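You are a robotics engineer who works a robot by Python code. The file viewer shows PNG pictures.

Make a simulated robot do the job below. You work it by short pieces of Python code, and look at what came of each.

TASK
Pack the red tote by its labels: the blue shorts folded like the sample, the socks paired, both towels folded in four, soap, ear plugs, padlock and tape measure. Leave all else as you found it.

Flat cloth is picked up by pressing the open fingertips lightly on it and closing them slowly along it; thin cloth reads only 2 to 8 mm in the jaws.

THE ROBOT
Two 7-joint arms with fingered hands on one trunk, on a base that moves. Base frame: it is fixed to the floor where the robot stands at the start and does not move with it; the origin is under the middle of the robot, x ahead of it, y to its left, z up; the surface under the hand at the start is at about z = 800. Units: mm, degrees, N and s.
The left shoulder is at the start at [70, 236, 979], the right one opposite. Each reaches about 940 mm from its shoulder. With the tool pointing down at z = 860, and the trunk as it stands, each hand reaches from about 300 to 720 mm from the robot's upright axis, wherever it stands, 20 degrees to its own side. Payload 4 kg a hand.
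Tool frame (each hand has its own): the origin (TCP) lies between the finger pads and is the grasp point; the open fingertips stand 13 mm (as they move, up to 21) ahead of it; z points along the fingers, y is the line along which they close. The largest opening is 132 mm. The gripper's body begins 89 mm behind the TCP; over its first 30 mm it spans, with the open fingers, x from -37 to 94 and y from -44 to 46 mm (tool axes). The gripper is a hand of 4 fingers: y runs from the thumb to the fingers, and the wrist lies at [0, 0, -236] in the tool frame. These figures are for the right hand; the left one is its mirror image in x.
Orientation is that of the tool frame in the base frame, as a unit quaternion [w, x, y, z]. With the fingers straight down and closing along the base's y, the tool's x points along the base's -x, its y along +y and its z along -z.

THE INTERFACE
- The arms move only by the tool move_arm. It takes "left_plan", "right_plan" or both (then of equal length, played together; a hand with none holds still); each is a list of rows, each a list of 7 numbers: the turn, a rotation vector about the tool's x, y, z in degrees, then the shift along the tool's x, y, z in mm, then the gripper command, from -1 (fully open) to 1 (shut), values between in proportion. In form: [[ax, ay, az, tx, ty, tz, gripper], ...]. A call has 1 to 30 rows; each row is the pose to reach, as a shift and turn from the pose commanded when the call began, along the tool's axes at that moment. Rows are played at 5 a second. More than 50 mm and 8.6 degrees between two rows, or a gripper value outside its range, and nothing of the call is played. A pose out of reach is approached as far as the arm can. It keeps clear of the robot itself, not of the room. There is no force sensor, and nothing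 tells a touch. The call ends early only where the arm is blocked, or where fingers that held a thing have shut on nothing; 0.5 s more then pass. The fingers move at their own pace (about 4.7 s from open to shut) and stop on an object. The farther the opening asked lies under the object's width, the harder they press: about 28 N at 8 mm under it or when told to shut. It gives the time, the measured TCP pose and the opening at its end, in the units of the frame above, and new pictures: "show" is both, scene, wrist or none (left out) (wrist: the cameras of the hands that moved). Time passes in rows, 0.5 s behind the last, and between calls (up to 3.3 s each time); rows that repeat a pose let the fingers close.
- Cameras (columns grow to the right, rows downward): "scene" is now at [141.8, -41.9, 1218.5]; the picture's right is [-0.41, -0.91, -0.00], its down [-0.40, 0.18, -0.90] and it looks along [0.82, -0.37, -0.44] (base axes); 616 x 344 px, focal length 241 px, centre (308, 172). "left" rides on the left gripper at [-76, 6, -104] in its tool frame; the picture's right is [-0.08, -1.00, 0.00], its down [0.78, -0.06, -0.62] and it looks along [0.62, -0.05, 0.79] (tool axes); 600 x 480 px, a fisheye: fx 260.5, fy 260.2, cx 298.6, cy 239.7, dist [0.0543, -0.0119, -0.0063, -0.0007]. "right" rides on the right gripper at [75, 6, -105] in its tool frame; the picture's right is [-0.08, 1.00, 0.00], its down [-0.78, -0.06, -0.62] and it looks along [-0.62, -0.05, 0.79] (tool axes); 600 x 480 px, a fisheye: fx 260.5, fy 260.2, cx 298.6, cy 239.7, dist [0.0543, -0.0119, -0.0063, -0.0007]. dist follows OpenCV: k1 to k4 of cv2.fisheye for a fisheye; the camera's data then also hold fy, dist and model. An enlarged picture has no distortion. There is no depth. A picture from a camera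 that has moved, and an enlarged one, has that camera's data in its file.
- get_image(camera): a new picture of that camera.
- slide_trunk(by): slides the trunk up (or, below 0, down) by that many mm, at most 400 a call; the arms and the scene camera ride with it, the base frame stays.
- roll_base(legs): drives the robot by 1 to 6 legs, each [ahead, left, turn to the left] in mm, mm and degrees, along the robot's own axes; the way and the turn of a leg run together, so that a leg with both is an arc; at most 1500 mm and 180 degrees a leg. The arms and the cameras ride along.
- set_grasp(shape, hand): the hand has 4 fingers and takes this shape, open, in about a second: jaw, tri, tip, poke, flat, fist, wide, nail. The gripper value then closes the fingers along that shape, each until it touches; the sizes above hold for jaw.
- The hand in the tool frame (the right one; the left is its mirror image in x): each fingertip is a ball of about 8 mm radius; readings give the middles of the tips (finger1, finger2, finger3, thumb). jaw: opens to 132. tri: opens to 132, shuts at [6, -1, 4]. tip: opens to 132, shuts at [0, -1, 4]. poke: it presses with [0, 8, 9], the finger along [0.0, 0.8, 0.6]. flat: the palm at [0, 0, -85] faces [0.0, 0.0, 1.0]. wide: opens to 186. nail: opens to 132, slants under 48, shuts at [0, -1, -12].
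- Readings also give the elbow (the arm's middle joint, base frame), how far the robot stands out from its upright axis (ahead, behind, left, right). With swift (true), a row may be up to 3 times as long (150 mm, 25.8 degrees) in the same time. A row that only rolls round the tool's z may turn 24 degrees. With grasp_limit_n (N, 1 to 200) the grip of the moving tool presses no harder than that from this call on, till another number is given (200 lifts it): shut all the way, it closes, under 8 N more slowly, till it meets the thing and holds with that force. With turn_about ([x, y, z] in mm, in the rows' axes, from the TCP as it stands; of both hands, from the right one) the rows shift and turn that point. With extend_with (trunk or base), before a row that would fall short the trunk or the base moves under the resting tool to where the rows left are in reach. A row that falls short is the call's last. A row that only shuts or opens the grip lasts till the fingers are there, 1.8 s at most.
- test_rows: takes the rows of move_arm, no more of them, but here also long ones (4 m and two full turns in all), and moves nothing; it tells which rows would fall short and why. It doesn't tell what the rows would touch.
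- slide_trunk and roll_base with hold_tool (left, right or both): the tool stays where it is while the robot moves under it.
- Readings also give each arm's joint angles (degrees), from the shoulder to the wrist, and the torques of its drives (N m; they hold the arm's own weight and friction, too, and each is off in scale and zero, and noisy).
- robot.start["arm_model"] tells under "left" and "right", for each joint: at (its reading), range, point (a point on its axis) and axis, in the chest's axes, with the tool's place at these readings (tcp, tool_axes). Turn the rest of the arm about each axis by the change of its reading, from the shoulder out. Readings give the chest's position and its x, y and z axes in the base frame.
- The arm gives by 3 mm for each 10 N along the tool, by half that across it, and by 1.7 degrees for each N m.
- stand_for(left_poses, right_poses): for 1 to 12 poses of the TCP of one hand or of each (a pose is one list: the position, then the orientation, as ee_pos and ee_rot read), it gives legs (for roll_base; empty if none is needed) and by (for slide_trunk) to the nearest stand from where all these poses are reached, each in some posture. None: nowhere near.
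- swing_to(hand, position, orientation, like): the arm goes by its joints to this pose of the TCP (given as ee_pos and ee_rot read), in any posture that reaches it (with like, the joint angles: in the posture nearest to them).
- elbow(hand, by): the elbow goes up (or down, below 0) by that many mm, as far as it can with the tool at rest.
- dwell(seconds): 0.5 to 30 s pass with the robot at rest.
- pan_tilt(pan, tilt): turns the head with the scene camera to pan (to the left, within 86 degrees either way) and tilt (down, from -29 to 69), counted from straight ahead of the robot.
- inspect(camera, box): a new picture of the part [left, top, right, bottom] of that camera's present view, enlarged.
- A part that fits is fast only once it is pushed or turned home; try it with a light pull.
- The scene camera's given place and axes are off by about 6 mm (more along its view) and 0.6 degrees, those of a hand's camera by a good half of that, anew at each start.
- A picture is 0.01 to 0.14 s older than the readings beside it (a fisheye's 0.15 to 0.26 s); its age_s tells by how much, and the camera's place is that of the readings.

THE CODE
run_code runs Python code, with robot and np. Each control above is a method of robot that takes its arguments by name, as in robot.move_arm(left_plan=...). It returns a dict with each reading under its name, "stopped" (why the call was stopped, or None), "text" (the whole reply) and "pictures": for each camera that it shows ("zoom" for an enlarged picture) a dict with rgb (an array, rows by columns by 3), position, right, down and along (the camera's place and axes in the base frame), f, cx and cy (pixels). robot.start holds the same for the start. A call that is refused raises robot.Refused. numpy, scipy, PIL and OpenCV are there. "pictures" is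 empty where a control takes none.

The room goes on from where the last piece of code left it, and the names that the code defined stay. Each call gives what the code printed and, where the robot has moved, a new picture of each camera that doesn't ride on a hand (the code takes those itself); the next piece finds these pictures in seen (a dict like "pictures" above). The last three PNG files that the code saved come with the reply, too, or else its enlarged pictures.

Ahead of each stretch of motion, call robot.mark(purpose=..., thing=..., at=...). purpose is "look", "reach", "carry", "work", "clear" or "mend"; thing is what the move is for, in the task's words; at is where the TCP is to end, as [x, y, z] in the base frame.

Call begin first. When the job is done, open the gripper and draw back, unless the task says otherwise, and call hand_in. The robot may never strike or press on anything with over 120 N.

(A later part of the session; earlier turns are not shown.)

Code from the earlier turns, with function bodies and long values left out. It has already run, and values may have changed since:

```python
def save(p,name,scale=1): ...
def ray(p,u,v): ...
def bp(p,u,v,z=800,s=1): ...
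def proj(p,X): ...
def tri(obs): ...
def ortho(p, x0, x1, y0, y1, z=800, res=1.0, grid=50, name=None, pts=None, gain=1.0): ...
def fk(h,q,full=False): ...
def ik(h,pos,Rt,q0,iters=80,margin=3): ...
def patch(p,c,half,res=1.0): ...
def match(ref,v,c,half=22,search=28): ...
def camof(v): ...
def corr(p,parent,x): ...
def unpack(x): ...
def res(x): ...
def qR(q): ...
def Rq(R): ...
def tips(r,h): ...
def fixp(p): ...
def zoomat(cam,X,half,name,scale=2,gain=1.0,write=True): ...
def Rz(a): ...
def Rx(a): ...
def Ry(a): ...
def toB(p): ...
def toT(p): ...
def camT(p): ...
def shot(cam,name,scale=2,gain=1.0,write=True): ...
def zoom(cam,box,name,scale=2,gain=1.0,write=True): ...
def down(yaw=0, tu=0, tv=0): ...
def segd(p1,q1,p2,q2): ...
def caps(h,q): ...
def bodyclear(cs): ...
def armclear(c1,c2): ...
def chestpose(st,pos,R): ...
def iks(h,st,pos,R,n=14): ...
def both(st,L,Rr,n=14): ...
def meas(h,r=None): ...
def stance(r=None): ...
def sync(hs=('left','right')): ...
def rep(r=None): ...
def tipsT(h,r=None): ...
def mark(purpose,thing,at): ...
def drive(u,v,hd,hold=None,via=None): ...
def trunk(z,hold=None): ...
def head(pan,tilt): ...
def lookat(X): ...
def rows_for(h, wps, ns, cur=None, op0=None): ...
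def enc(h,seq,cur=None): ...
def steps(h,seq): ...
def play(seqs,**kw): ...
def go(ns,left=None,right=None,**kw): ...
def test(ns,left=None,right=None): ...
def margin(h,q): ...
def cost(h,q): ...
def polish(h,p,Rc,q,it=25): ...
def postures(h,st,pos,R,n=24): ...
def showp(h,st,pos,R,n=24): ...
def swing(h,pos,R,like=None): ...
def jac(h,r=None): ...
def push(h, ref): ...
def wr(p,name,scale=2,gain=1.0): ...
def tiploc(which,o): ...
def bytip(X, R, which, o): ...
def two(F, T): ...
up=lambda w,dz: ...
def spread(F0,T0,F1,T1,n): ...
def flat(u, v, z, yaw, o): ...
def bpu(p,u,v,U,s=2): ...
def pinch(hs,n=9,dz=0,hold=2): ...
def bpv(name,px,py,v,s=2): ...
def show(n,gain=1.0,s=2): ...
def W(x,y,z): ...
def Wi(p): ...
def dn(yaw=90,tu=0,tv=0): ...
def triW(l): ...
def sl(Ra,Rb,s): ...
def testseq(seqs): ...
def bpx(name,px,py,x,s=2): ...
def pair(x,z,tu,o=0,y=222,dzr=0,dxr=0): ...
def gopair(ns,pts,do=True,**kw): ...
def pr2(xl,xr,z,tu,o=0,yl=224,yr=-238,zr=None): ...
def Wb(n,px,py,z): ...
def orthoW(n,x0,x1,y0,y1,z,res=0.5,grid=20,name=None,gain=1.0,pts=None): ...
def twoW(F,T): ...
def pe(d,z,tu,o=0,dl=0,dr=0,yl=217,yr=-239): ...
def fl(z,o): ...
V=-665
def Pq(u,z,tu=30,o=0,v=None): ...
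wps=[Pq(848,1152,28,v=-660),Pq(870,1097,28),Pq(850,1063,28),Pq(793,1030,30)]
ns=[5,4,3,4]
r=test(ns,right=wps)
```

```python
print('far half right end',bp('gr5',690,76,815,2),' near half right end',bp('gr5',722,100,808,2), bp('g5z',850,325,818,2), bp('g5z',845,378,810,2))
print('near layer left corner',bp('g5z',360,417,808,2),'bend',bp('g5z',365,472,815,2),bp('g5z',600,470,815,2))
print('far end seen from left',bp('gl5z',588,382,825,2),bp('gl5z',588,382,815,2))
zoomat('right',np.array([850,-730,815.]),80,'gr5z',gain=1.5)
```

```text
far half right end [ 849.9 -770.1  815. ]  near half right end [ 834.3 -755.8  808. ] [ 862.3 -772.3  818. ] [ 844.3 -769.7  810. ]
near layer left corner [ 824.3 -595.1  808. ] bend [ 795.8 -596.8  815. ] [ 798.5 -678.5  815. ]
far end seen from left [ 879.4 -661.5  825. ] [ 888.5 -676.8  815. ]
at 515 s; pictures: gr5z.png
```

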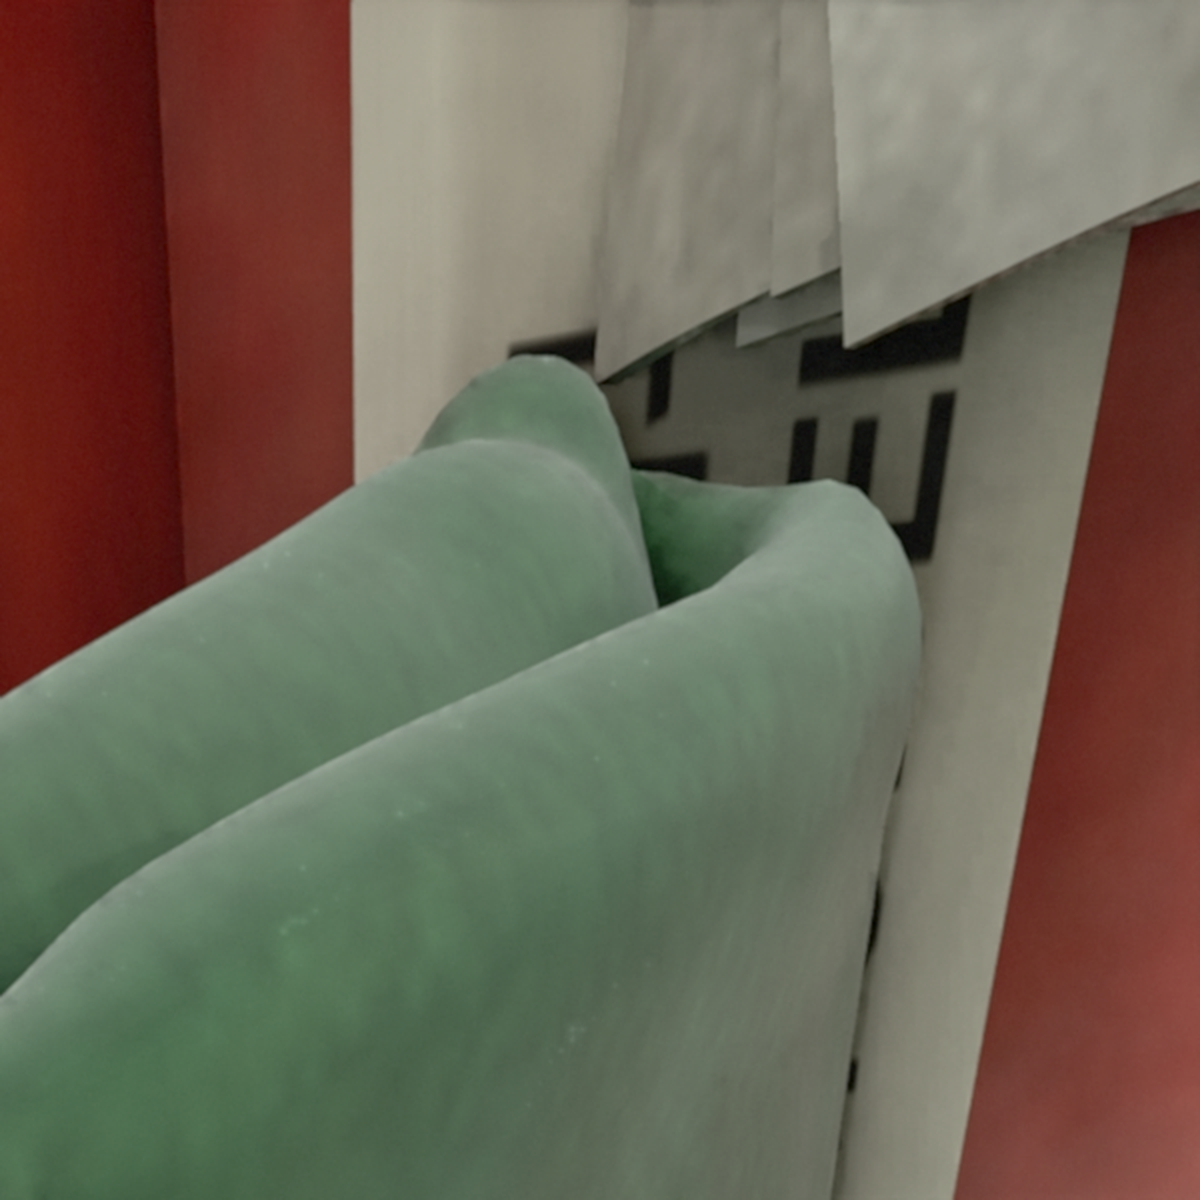

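```python
V=-655
wps=[Pq(826,1020),Pq(835,998),Pq(830,976)]
ns=[4,3,3]
go(ns,right=wps); rep()
zoomat('left',np.array([830,-660,870.]),170,'gl6z',gain=1.6)
shot('right','gr6',gain=1.3)
zoomat('scene',np.array([800,-680,880.]),200,'g6z',gain=1.5)
```

```text
t 517.5 stopped None stance [ 179.4 -584.     1.2 1314.2]
 left [ 626.5 -295.2 1010. ] open 55.8 d=[ 0.8 -1.2 -0.2] dR=[0. 0. 0.] q [114, 54, -118, 121, -76, 7, -25] tq [14.4, -3.8, 7.9, -1.4]
 right [ 830.2 -655.2  975.5] open 8.6 d=[ 0.2 -0.2 -0.5] dR=[0.1 0.1 0.1] q [107, 16, -125, 97, -53, -17, -10] tq [26.1, 1.7, 9.9, -2.3]
at 518 s; pictures: scene, gl6z.png, gr6.png, g6z.png
```

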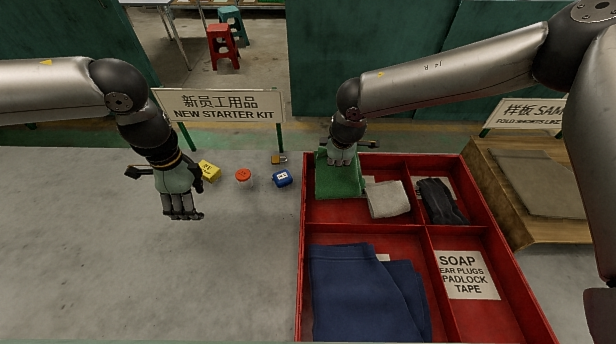

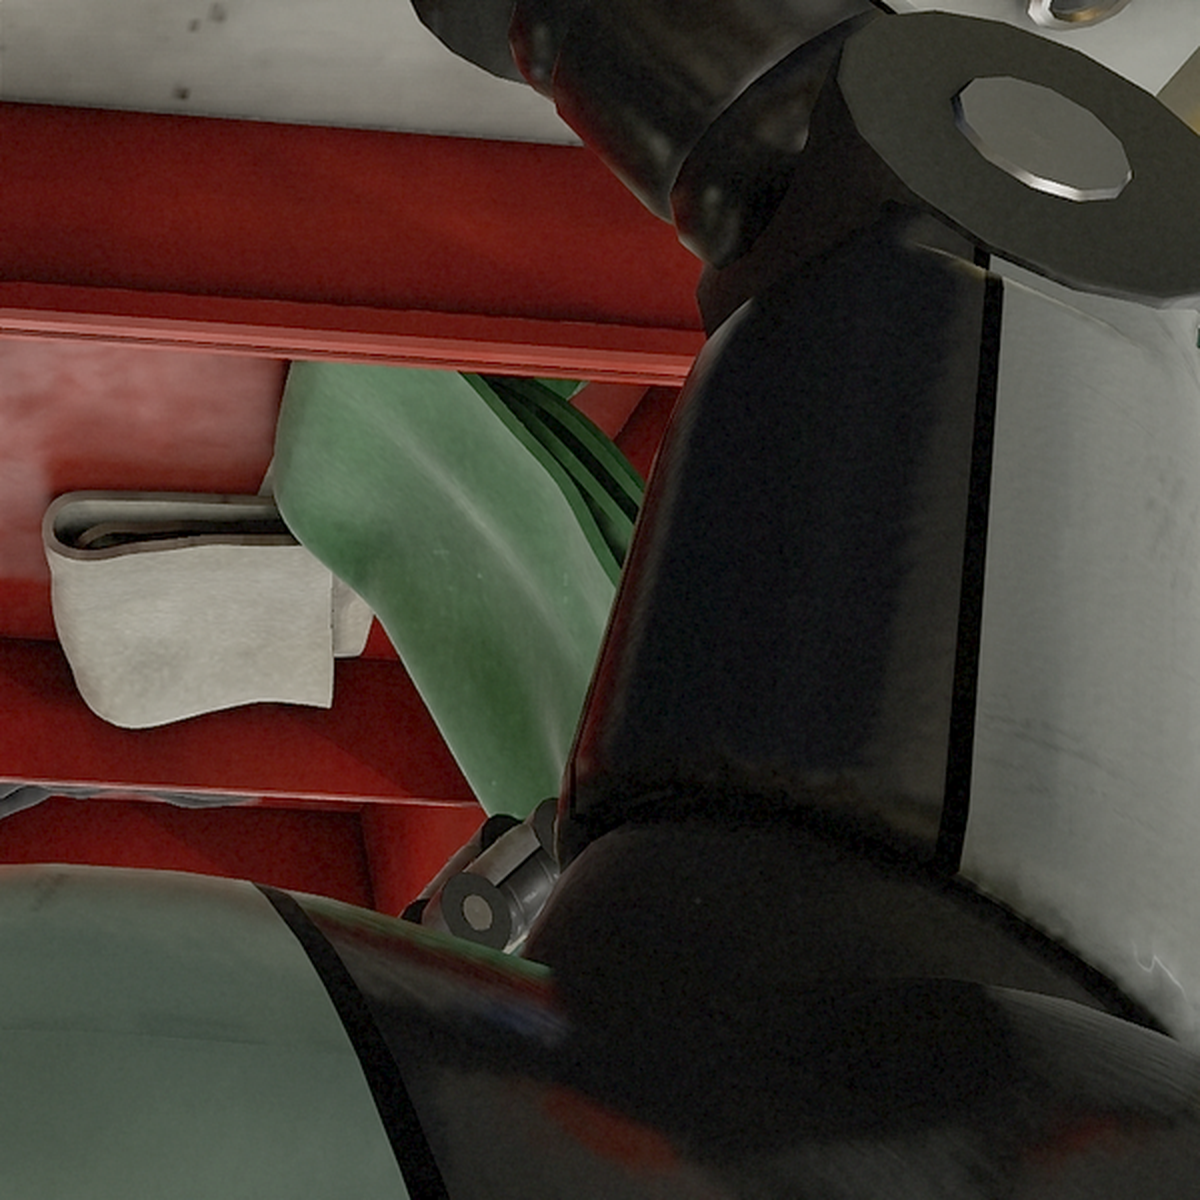

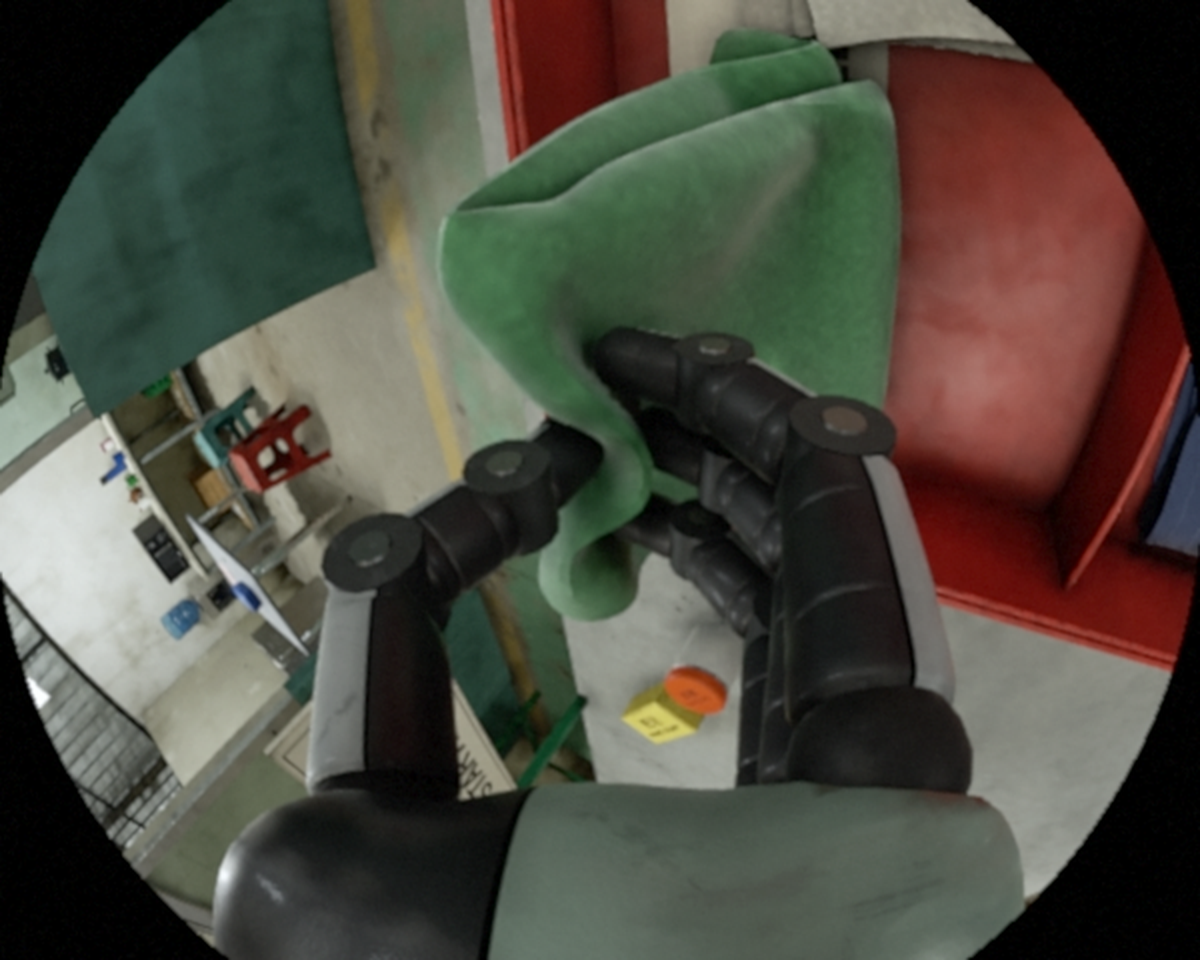

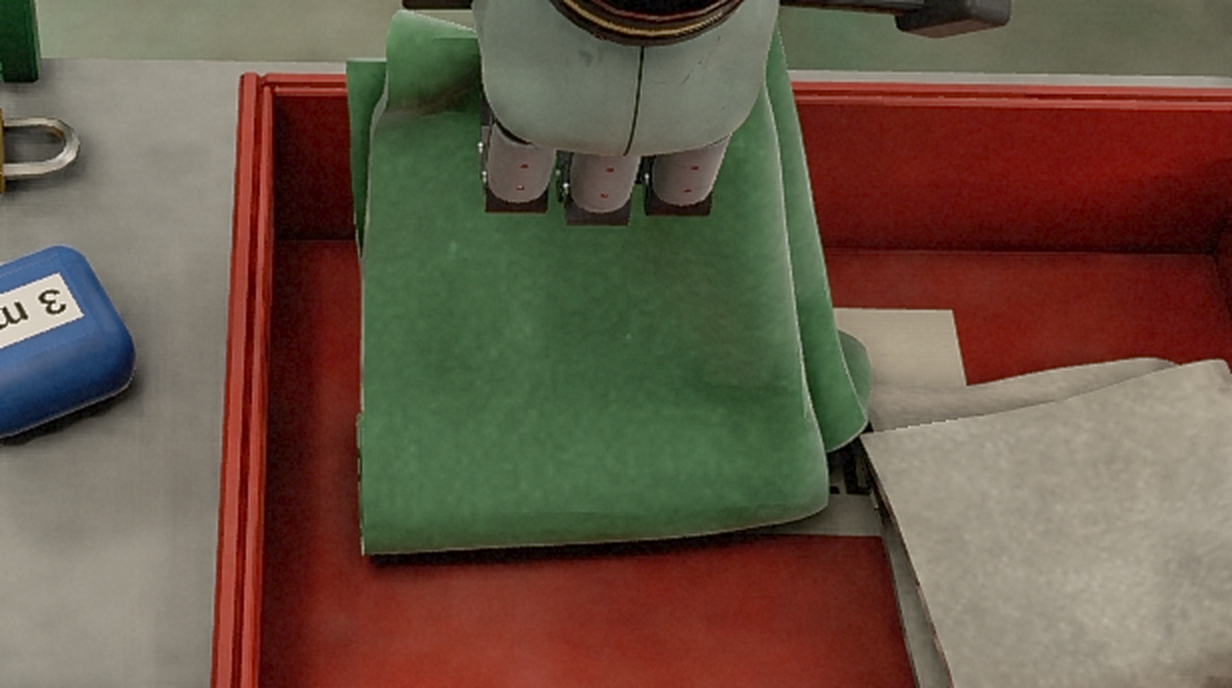

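```python
V=-657
wps=[Pq(828,1060,28),Pq(865,1150,28),Pq(925,1172,28),Pq(952,1145,28),Pq(948,1105,28)]
ns=[4,4,3,3,3]
r=test(ns,right=wps); print(r['text'][:600])
showp('right',tuple(stance()),np.array([952,V,1145.]),down(90,28))
```

```text
right max step [27.6  0.7]
every row is in reach
right fingertips at the last pose, as now bent (base frame): [[993.0, -604.0, 1098.0], [986.0, -582.0, 1093.0], [991.0, -558.0, 1099.0], [1005.0, -580.0, 1107.0]]
every row is in reach
right fingertips at the last pose, as now bent (base frame): [[993.0, -604.0, 1098.0], [986.0, -582.0, 1093.0], [991.0, -558.0, 1099.0], [1005.0, -580.0, 1107.0]]
   right [113, 8, -118, 59, -63, 10, -34] margin 21 body 170 elbow [ 393. -252.  124.]
   right [59, -9, -3, 67, -36, -102, -136] margin 13 body 159 elbow [ 378. -175. -146.]
   right [64, -7, -28, 61, 59, -102, 150] margin 12 body 169 elbow [ 388. -176. -124.]
at 518 s; pictures: scene
```

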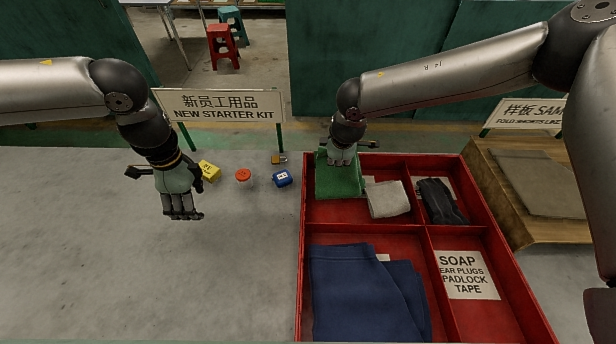

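```python
mark('mend','green towel, land its ends again at the far wall',np.array([680,V,878.]))
wps=[Pq(828,1060,26),Pq(865,1152,24),Pq(925,1174,24),Pq(953,1148,24),Pq(945,1108,24),Pq(890,1088,26)]
ns=[4,4,3,3,3,3]
r=test(ns,right=wps)
if 'short' not in r['text']:
    go(ns,right=wps); rep()
    shot('right','gr7',gain=1.3)
    zoomat('right',np.array([905,-700,885.]),110,'gr7z',gain=1.5)
    zoomat('scene',np.array([860,-680,900.]),200,'g7z',gain=1.5)
```

```text
right max step [28.2  1.2]
every row is in reach
right fingertips at the last pose, as now bent (base frame): [[935.0, -609.0, 1081.0], [928.0, -586.0, 1077.0], [933.0, -563.0, 1082.0], [947.0, -585.0, 1090.0]]
t 522.6 stopped None stance [ 179.4 -584.     1.2 1315. ]
 left [ 626.7 -295.1 1009.9] open 55.8 d=[ 1.  -1.1 -0.3] dR=[0. 0. 0.] q [113, 54, -118, 121, -76, 7, -25] tq [14.3, -3.9, 8.3, -1.5]
 right [ 890.6 -657.1 1087.7] open 8.8 d=[ 0.6 -0.1 -0.3] dR=[-0.1 -0.   0.1] q [115, 14, -121, 82, -59, 3, -20] tq [27.2, 1.4, 9.9, -4.4]
at 524 s; pictures: scene, gr7.png, gr7z.png, g7z.png
```

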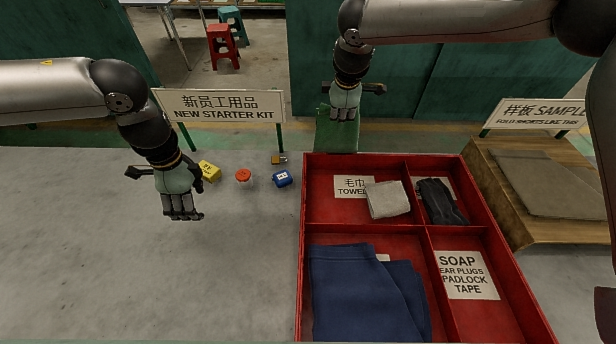

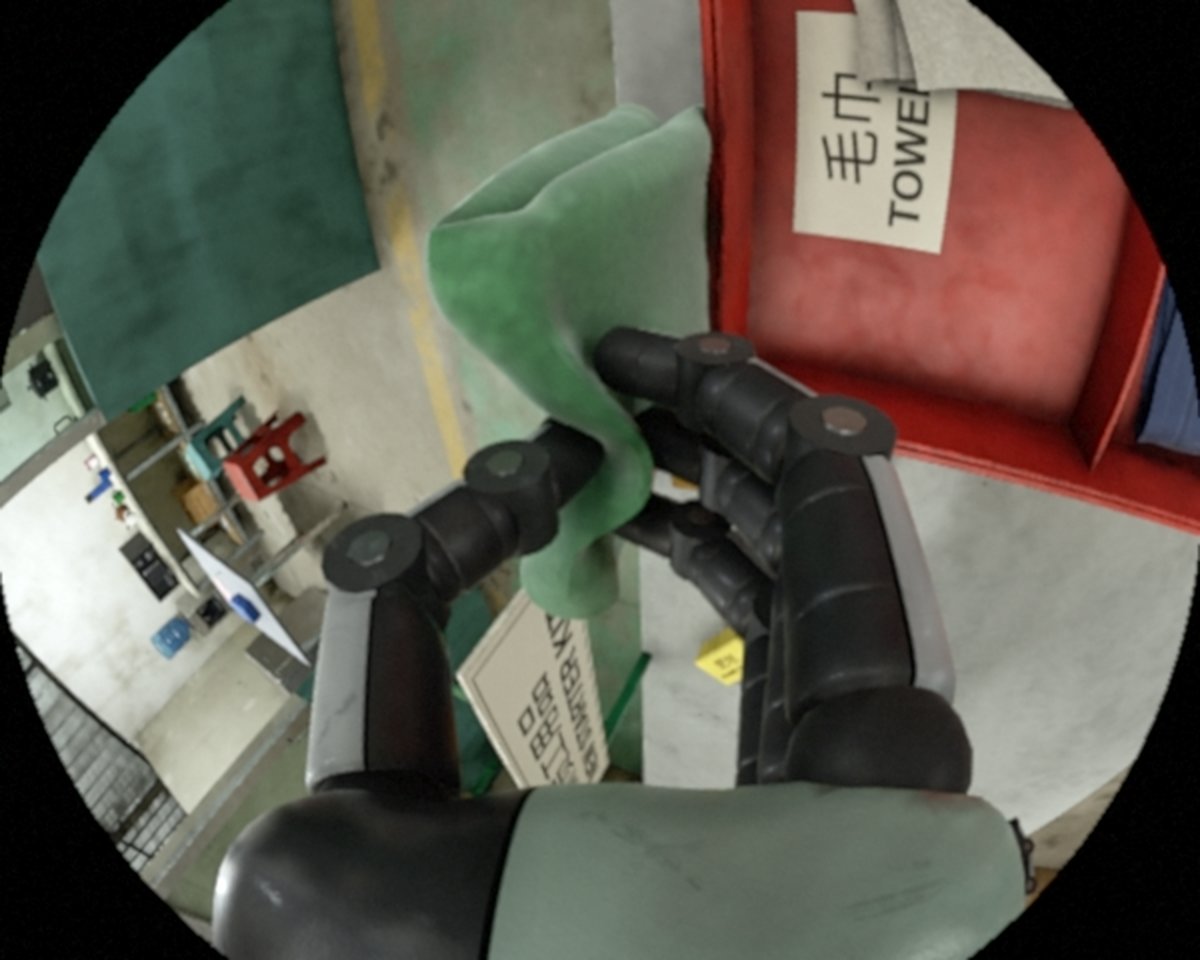

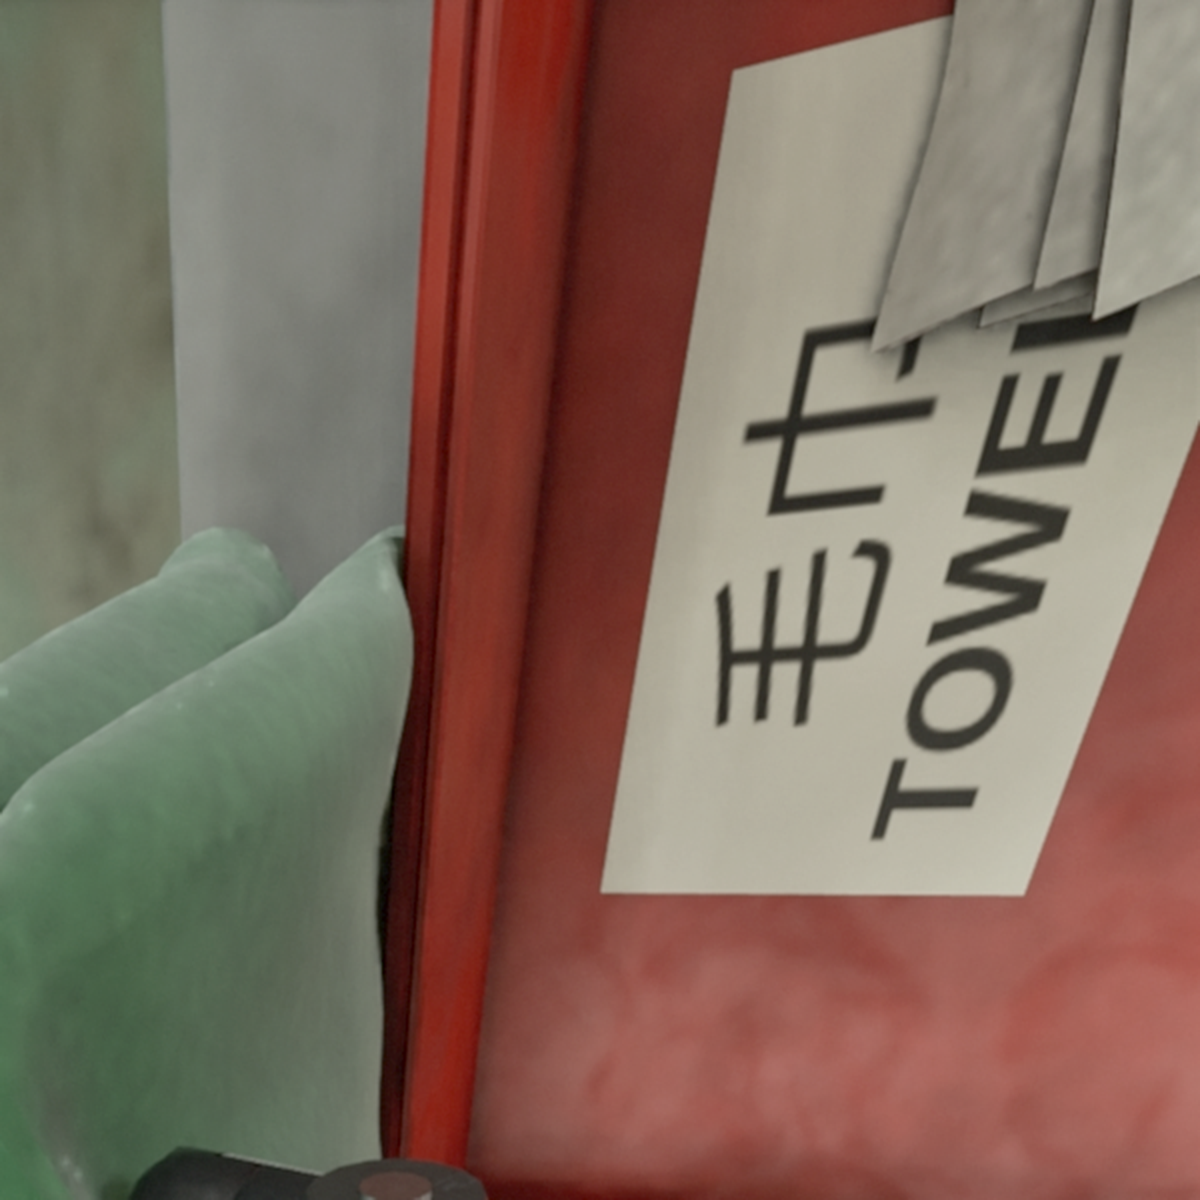

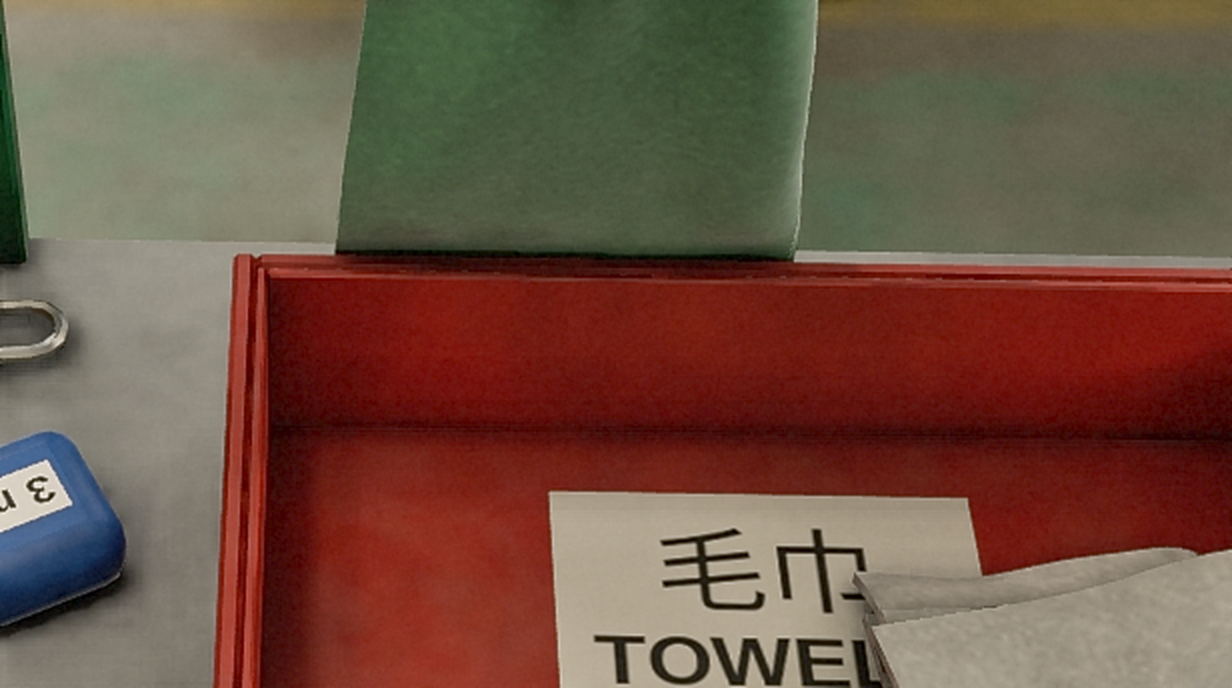

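```python
mark('carry','green towel, lay it into the TOWELS compartment',np.array([680,V,880.]))
wps=[Pq(830,1084,28),Pq(783,1045,30),Pq(745,980,30),Pq(712,915,30),Pq(692,892,30)]
ns=[3,3,3,4,3]
r=test(ns,right=wps)
if 'short' not in r['text']:
    go(ns,right=wps); rep()
    shot('right','gr8',gain=1.3)
    zoomat('left',np.array([780,-660,870.]),200,'gl8z',gain=1.6)
    zoomat('scene',np.array([780,-680,870.]),220,'g8z',gain=1.5)
```

```text
right max step [26.9  0.8]
every row is in reach
right fingertips at the last pose, as now bent (base frame): [[738.0, -624.0, 885.0], [731.0, -602.0, 879.0], [735.0, -578.0, 886.0], [748.0, -600.0, 894.0]]
t 527.0 stopped None stance [ 179.4 -584.     1.2 1315.1]
 left [ 626.3 -294.9 1010. ] open 55.8 d=[ 0.6 -1.  -0.2] dR=[0. 0. 0.] q [113, 54, -118, 121, -76, 7, -25] tq [14.0, -3.7, 7.8, -1.3]
 right [ 692.1 -657.1  891.8] open 8.8 d=[ 0.1 -0.1 -0.2] dR=[-0.3  0.4 -0. ] q [97, 16, -126, 116, -60, -38, 7] tq [23.1, 1.7, 9.0, 0.1]
at 527 s; pictures: scene, gr8.png, gl8z.png, g8z.png
```

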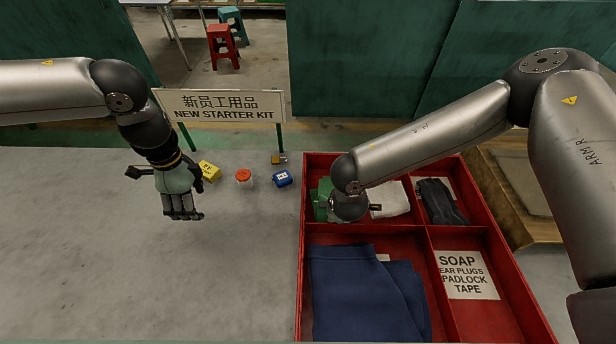

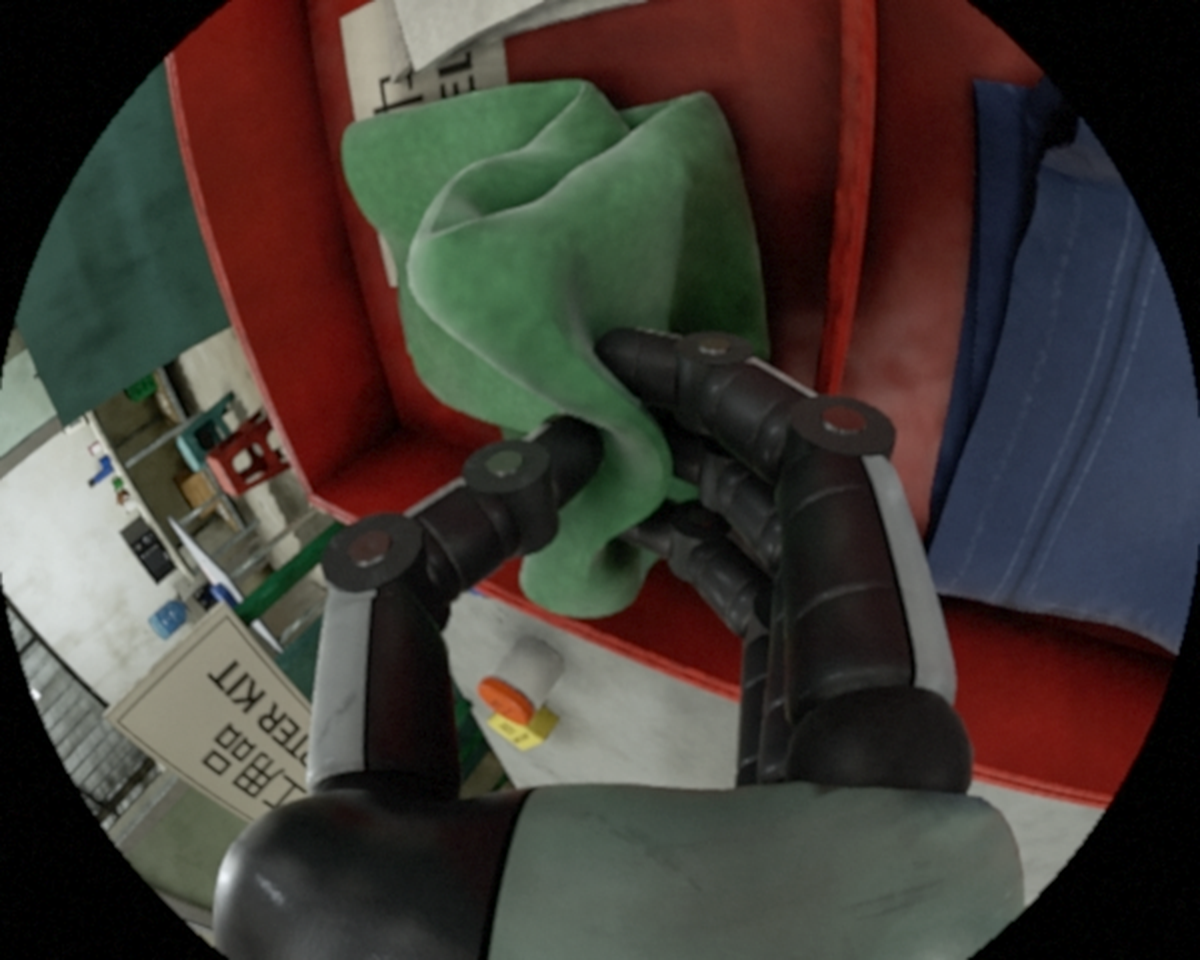

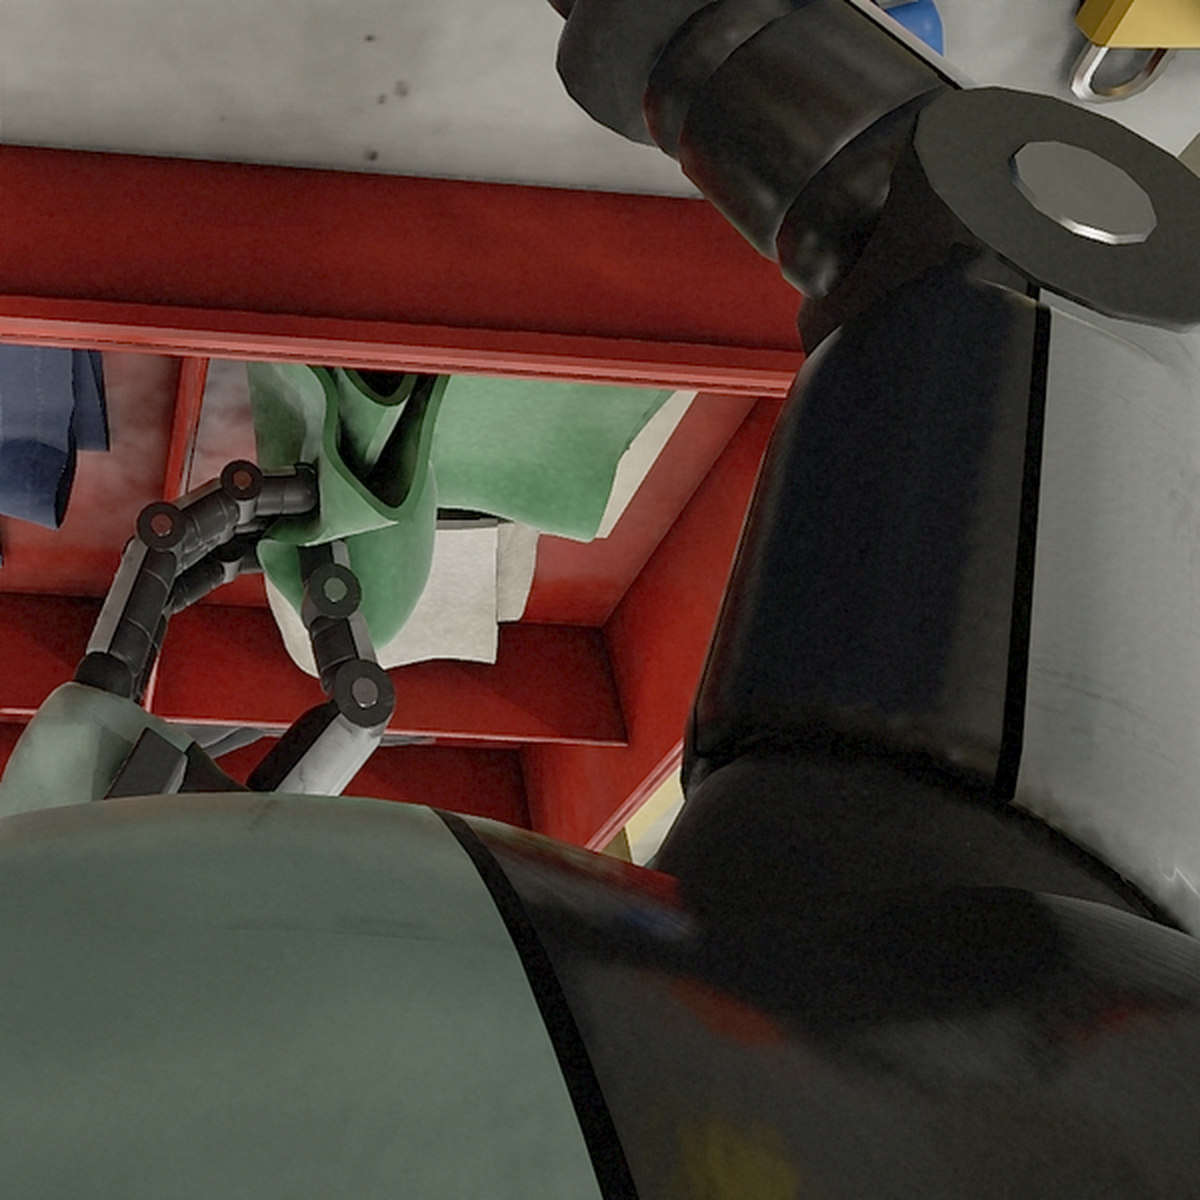

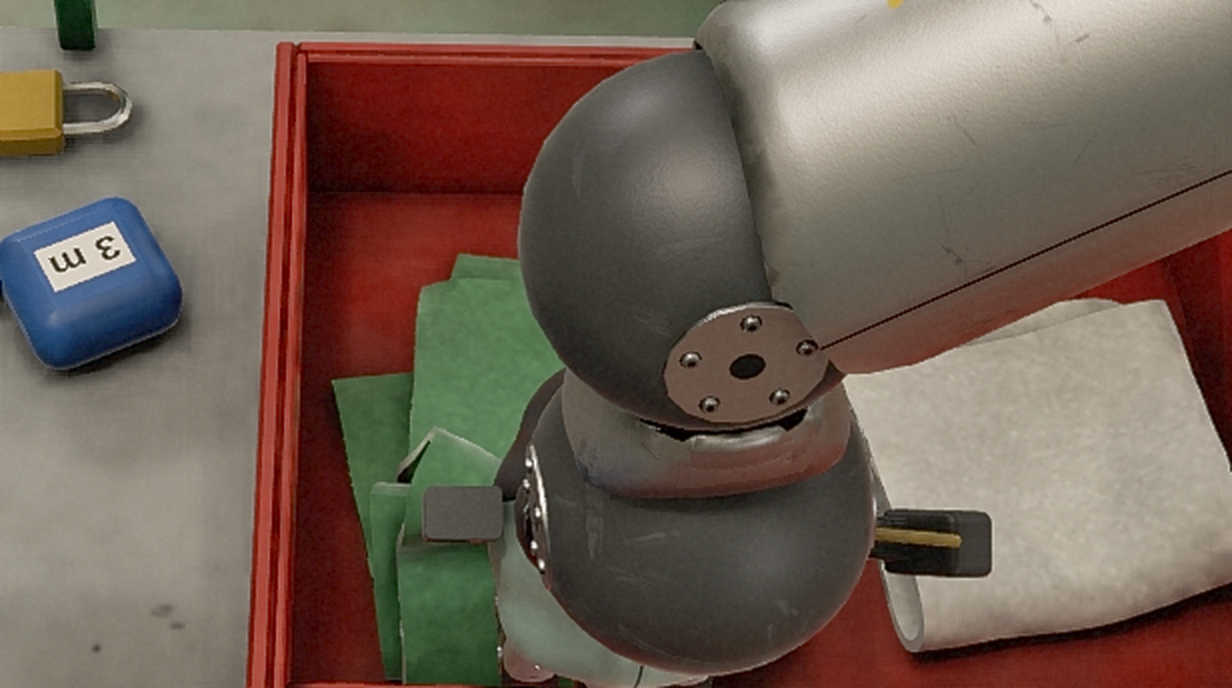

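```python
mark('mend','green towel, land its ends again at the far wall',np.array([680,V,880.]))
V=-660
w1=[Pq(735,975,28),Pq(805,1075,26),Pq(862,1152,24),Pq(925,1174,24),Pq(953,1148,24),Pq(945,1108,24),Pq(897,1075,26)]
n1=[4,4,3,3,3,3,3]
w2=[Pq(858,1015,28),Pq(832,955,30),Pq(800,908,30)]
n2=[3,3,3]
seq=rows_for('right',w1+w2,n1+n2)
print(len(seq))
r=test(n1,right=w1)
if 'short' not in r['text']:
    n1=[4,4,3,3,2,2,3]; 
    go(n1+n2,right=w1+w2); rep()
    shot('right','gr9',gain=1.3)
    zoomat('left',np.array([820,-660,870.]),200,'gl9z',gain=1.6)
    zoomat('scene',np.array([800,-680,870.]),220,'g9z',gain=1.5)
```

```text
32
right max step [34.6  1. ]
every row is in reach
right fingertips at the last pose, as now bent (base frame): [[942.0, -611.0, 1068.0], [935.0, -589.0, 1063.0], [940.0, -565.0, 1069.0], [953.0, -587.0, 1077.0]]
t 533.7 stopped None stance [ 179.4 -584.     1.2 1314.8]
 left [ 626.5 -295.4 1010.1] open 55.8 d=[ 0.8 -1.4 -0.1] dR=[0. 0. 0.] q [114, 54, -118, 121, -76, 7, -25] tq [14.3, -3.4, 8.1, -1.3]
 right [ 800.3 -660.5  907.1] open 8.8 d=[ 0.3 -0.5 -0.9] dR=[-0.1  0.1 -0.1] q [98, 18, -125, 98, -51, -27, -11] tq [25.3, 1.8, 9.8, -1.2]
at 534 s; pictures: scene, gr9.png, gl9z.png, g9z.png
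```

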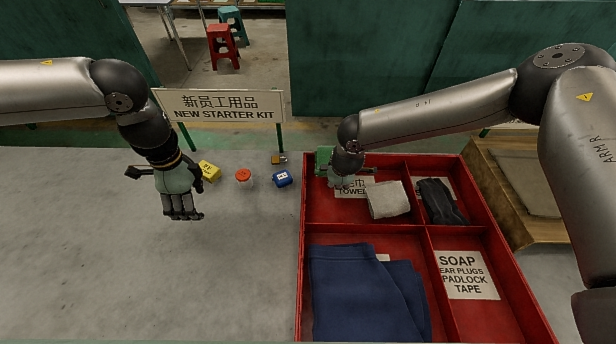

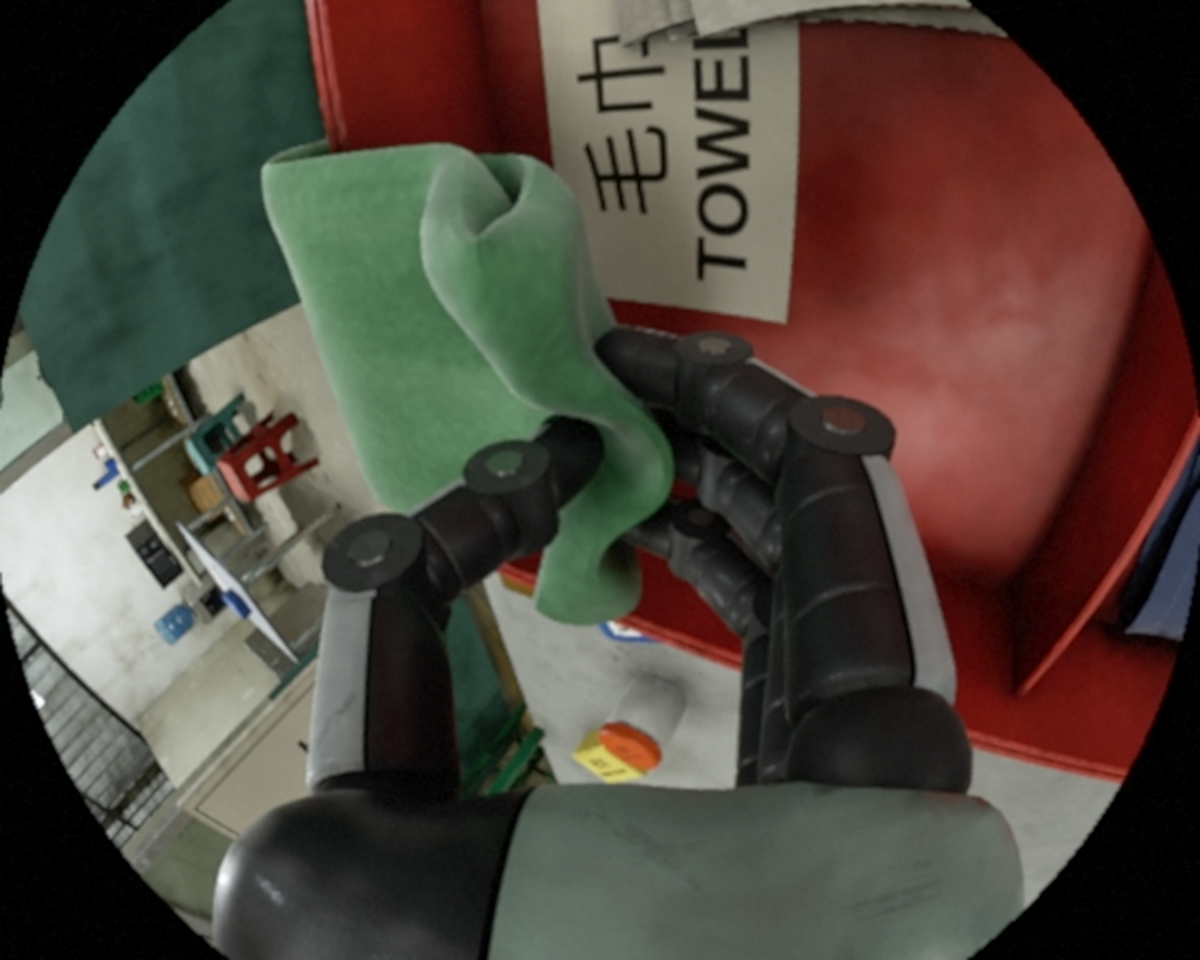

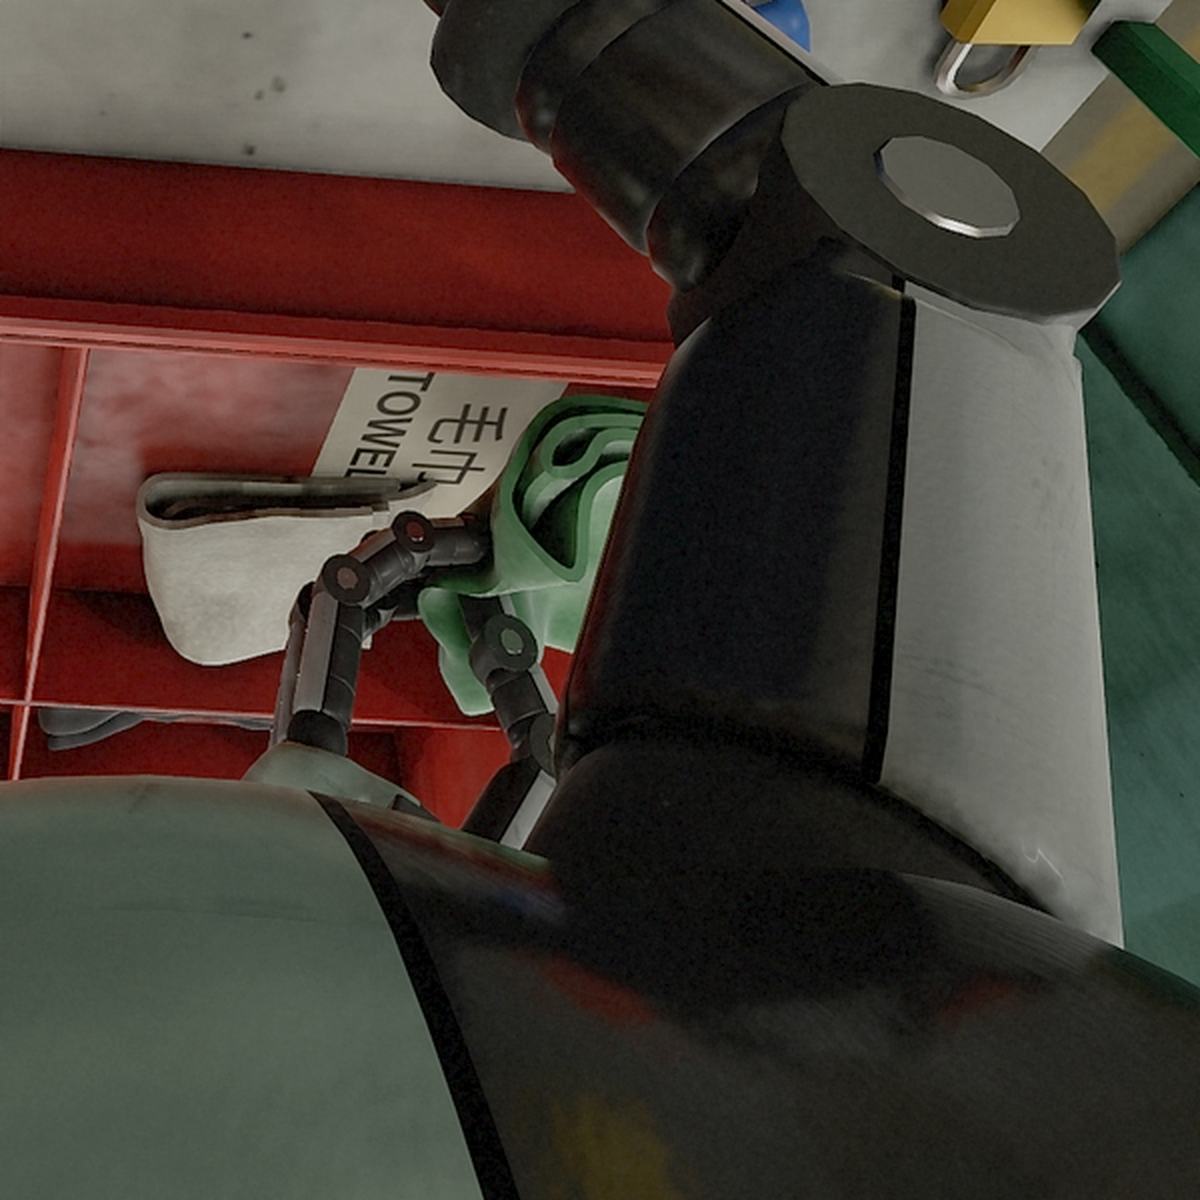

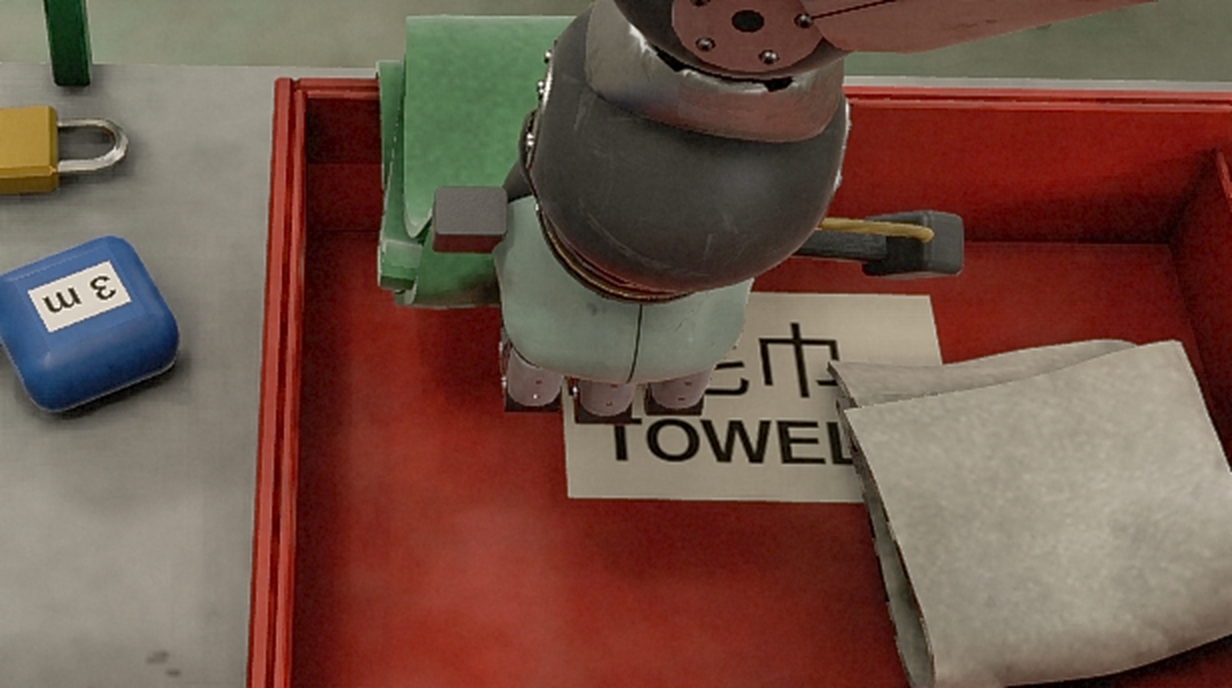

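```python
mark('carry','green towel, lay it into the TOWELS compartment',np.array([682,V,877.]))
w=[Pq(770,884,30),Pq(730,877,30),Pq(688,877,30)]
go([3,4,5],right=w); rep()
shot('right','gr10',gain=1.3)
zoomat('left',np.array([790,-660,870.]),200,'gl10z',gain=1.6)
zoomat('scene',np.array([790,-680,870.]),220,'g10z',gain=1.5)
```

```text
t 536.8 stopped None stance [ 179.4 -584.     1.2 1314.8]
 left [ 626.4 -295.2 1010.1] open 55.8 d=[ 0.7 -1.2 -0.1] dR=[0. 0. 0.] q [113, 54, -118, 121, -76, 7, -25] tq [14.2, -3.6, 8.0, -1.2]
 right [ 688.5 -660.2  877.1] open 8.6 d=[ 0.5 -0.2  0.1] dR=[-0.1  0.2 -0.2] q [94, 17, -127, 115, -59, -40, 6] tq [20.5, 0.3, 9.4, 0.4]
at 537 s; pictures: scene, gr10.png, gl10z.png, g10z.png
```

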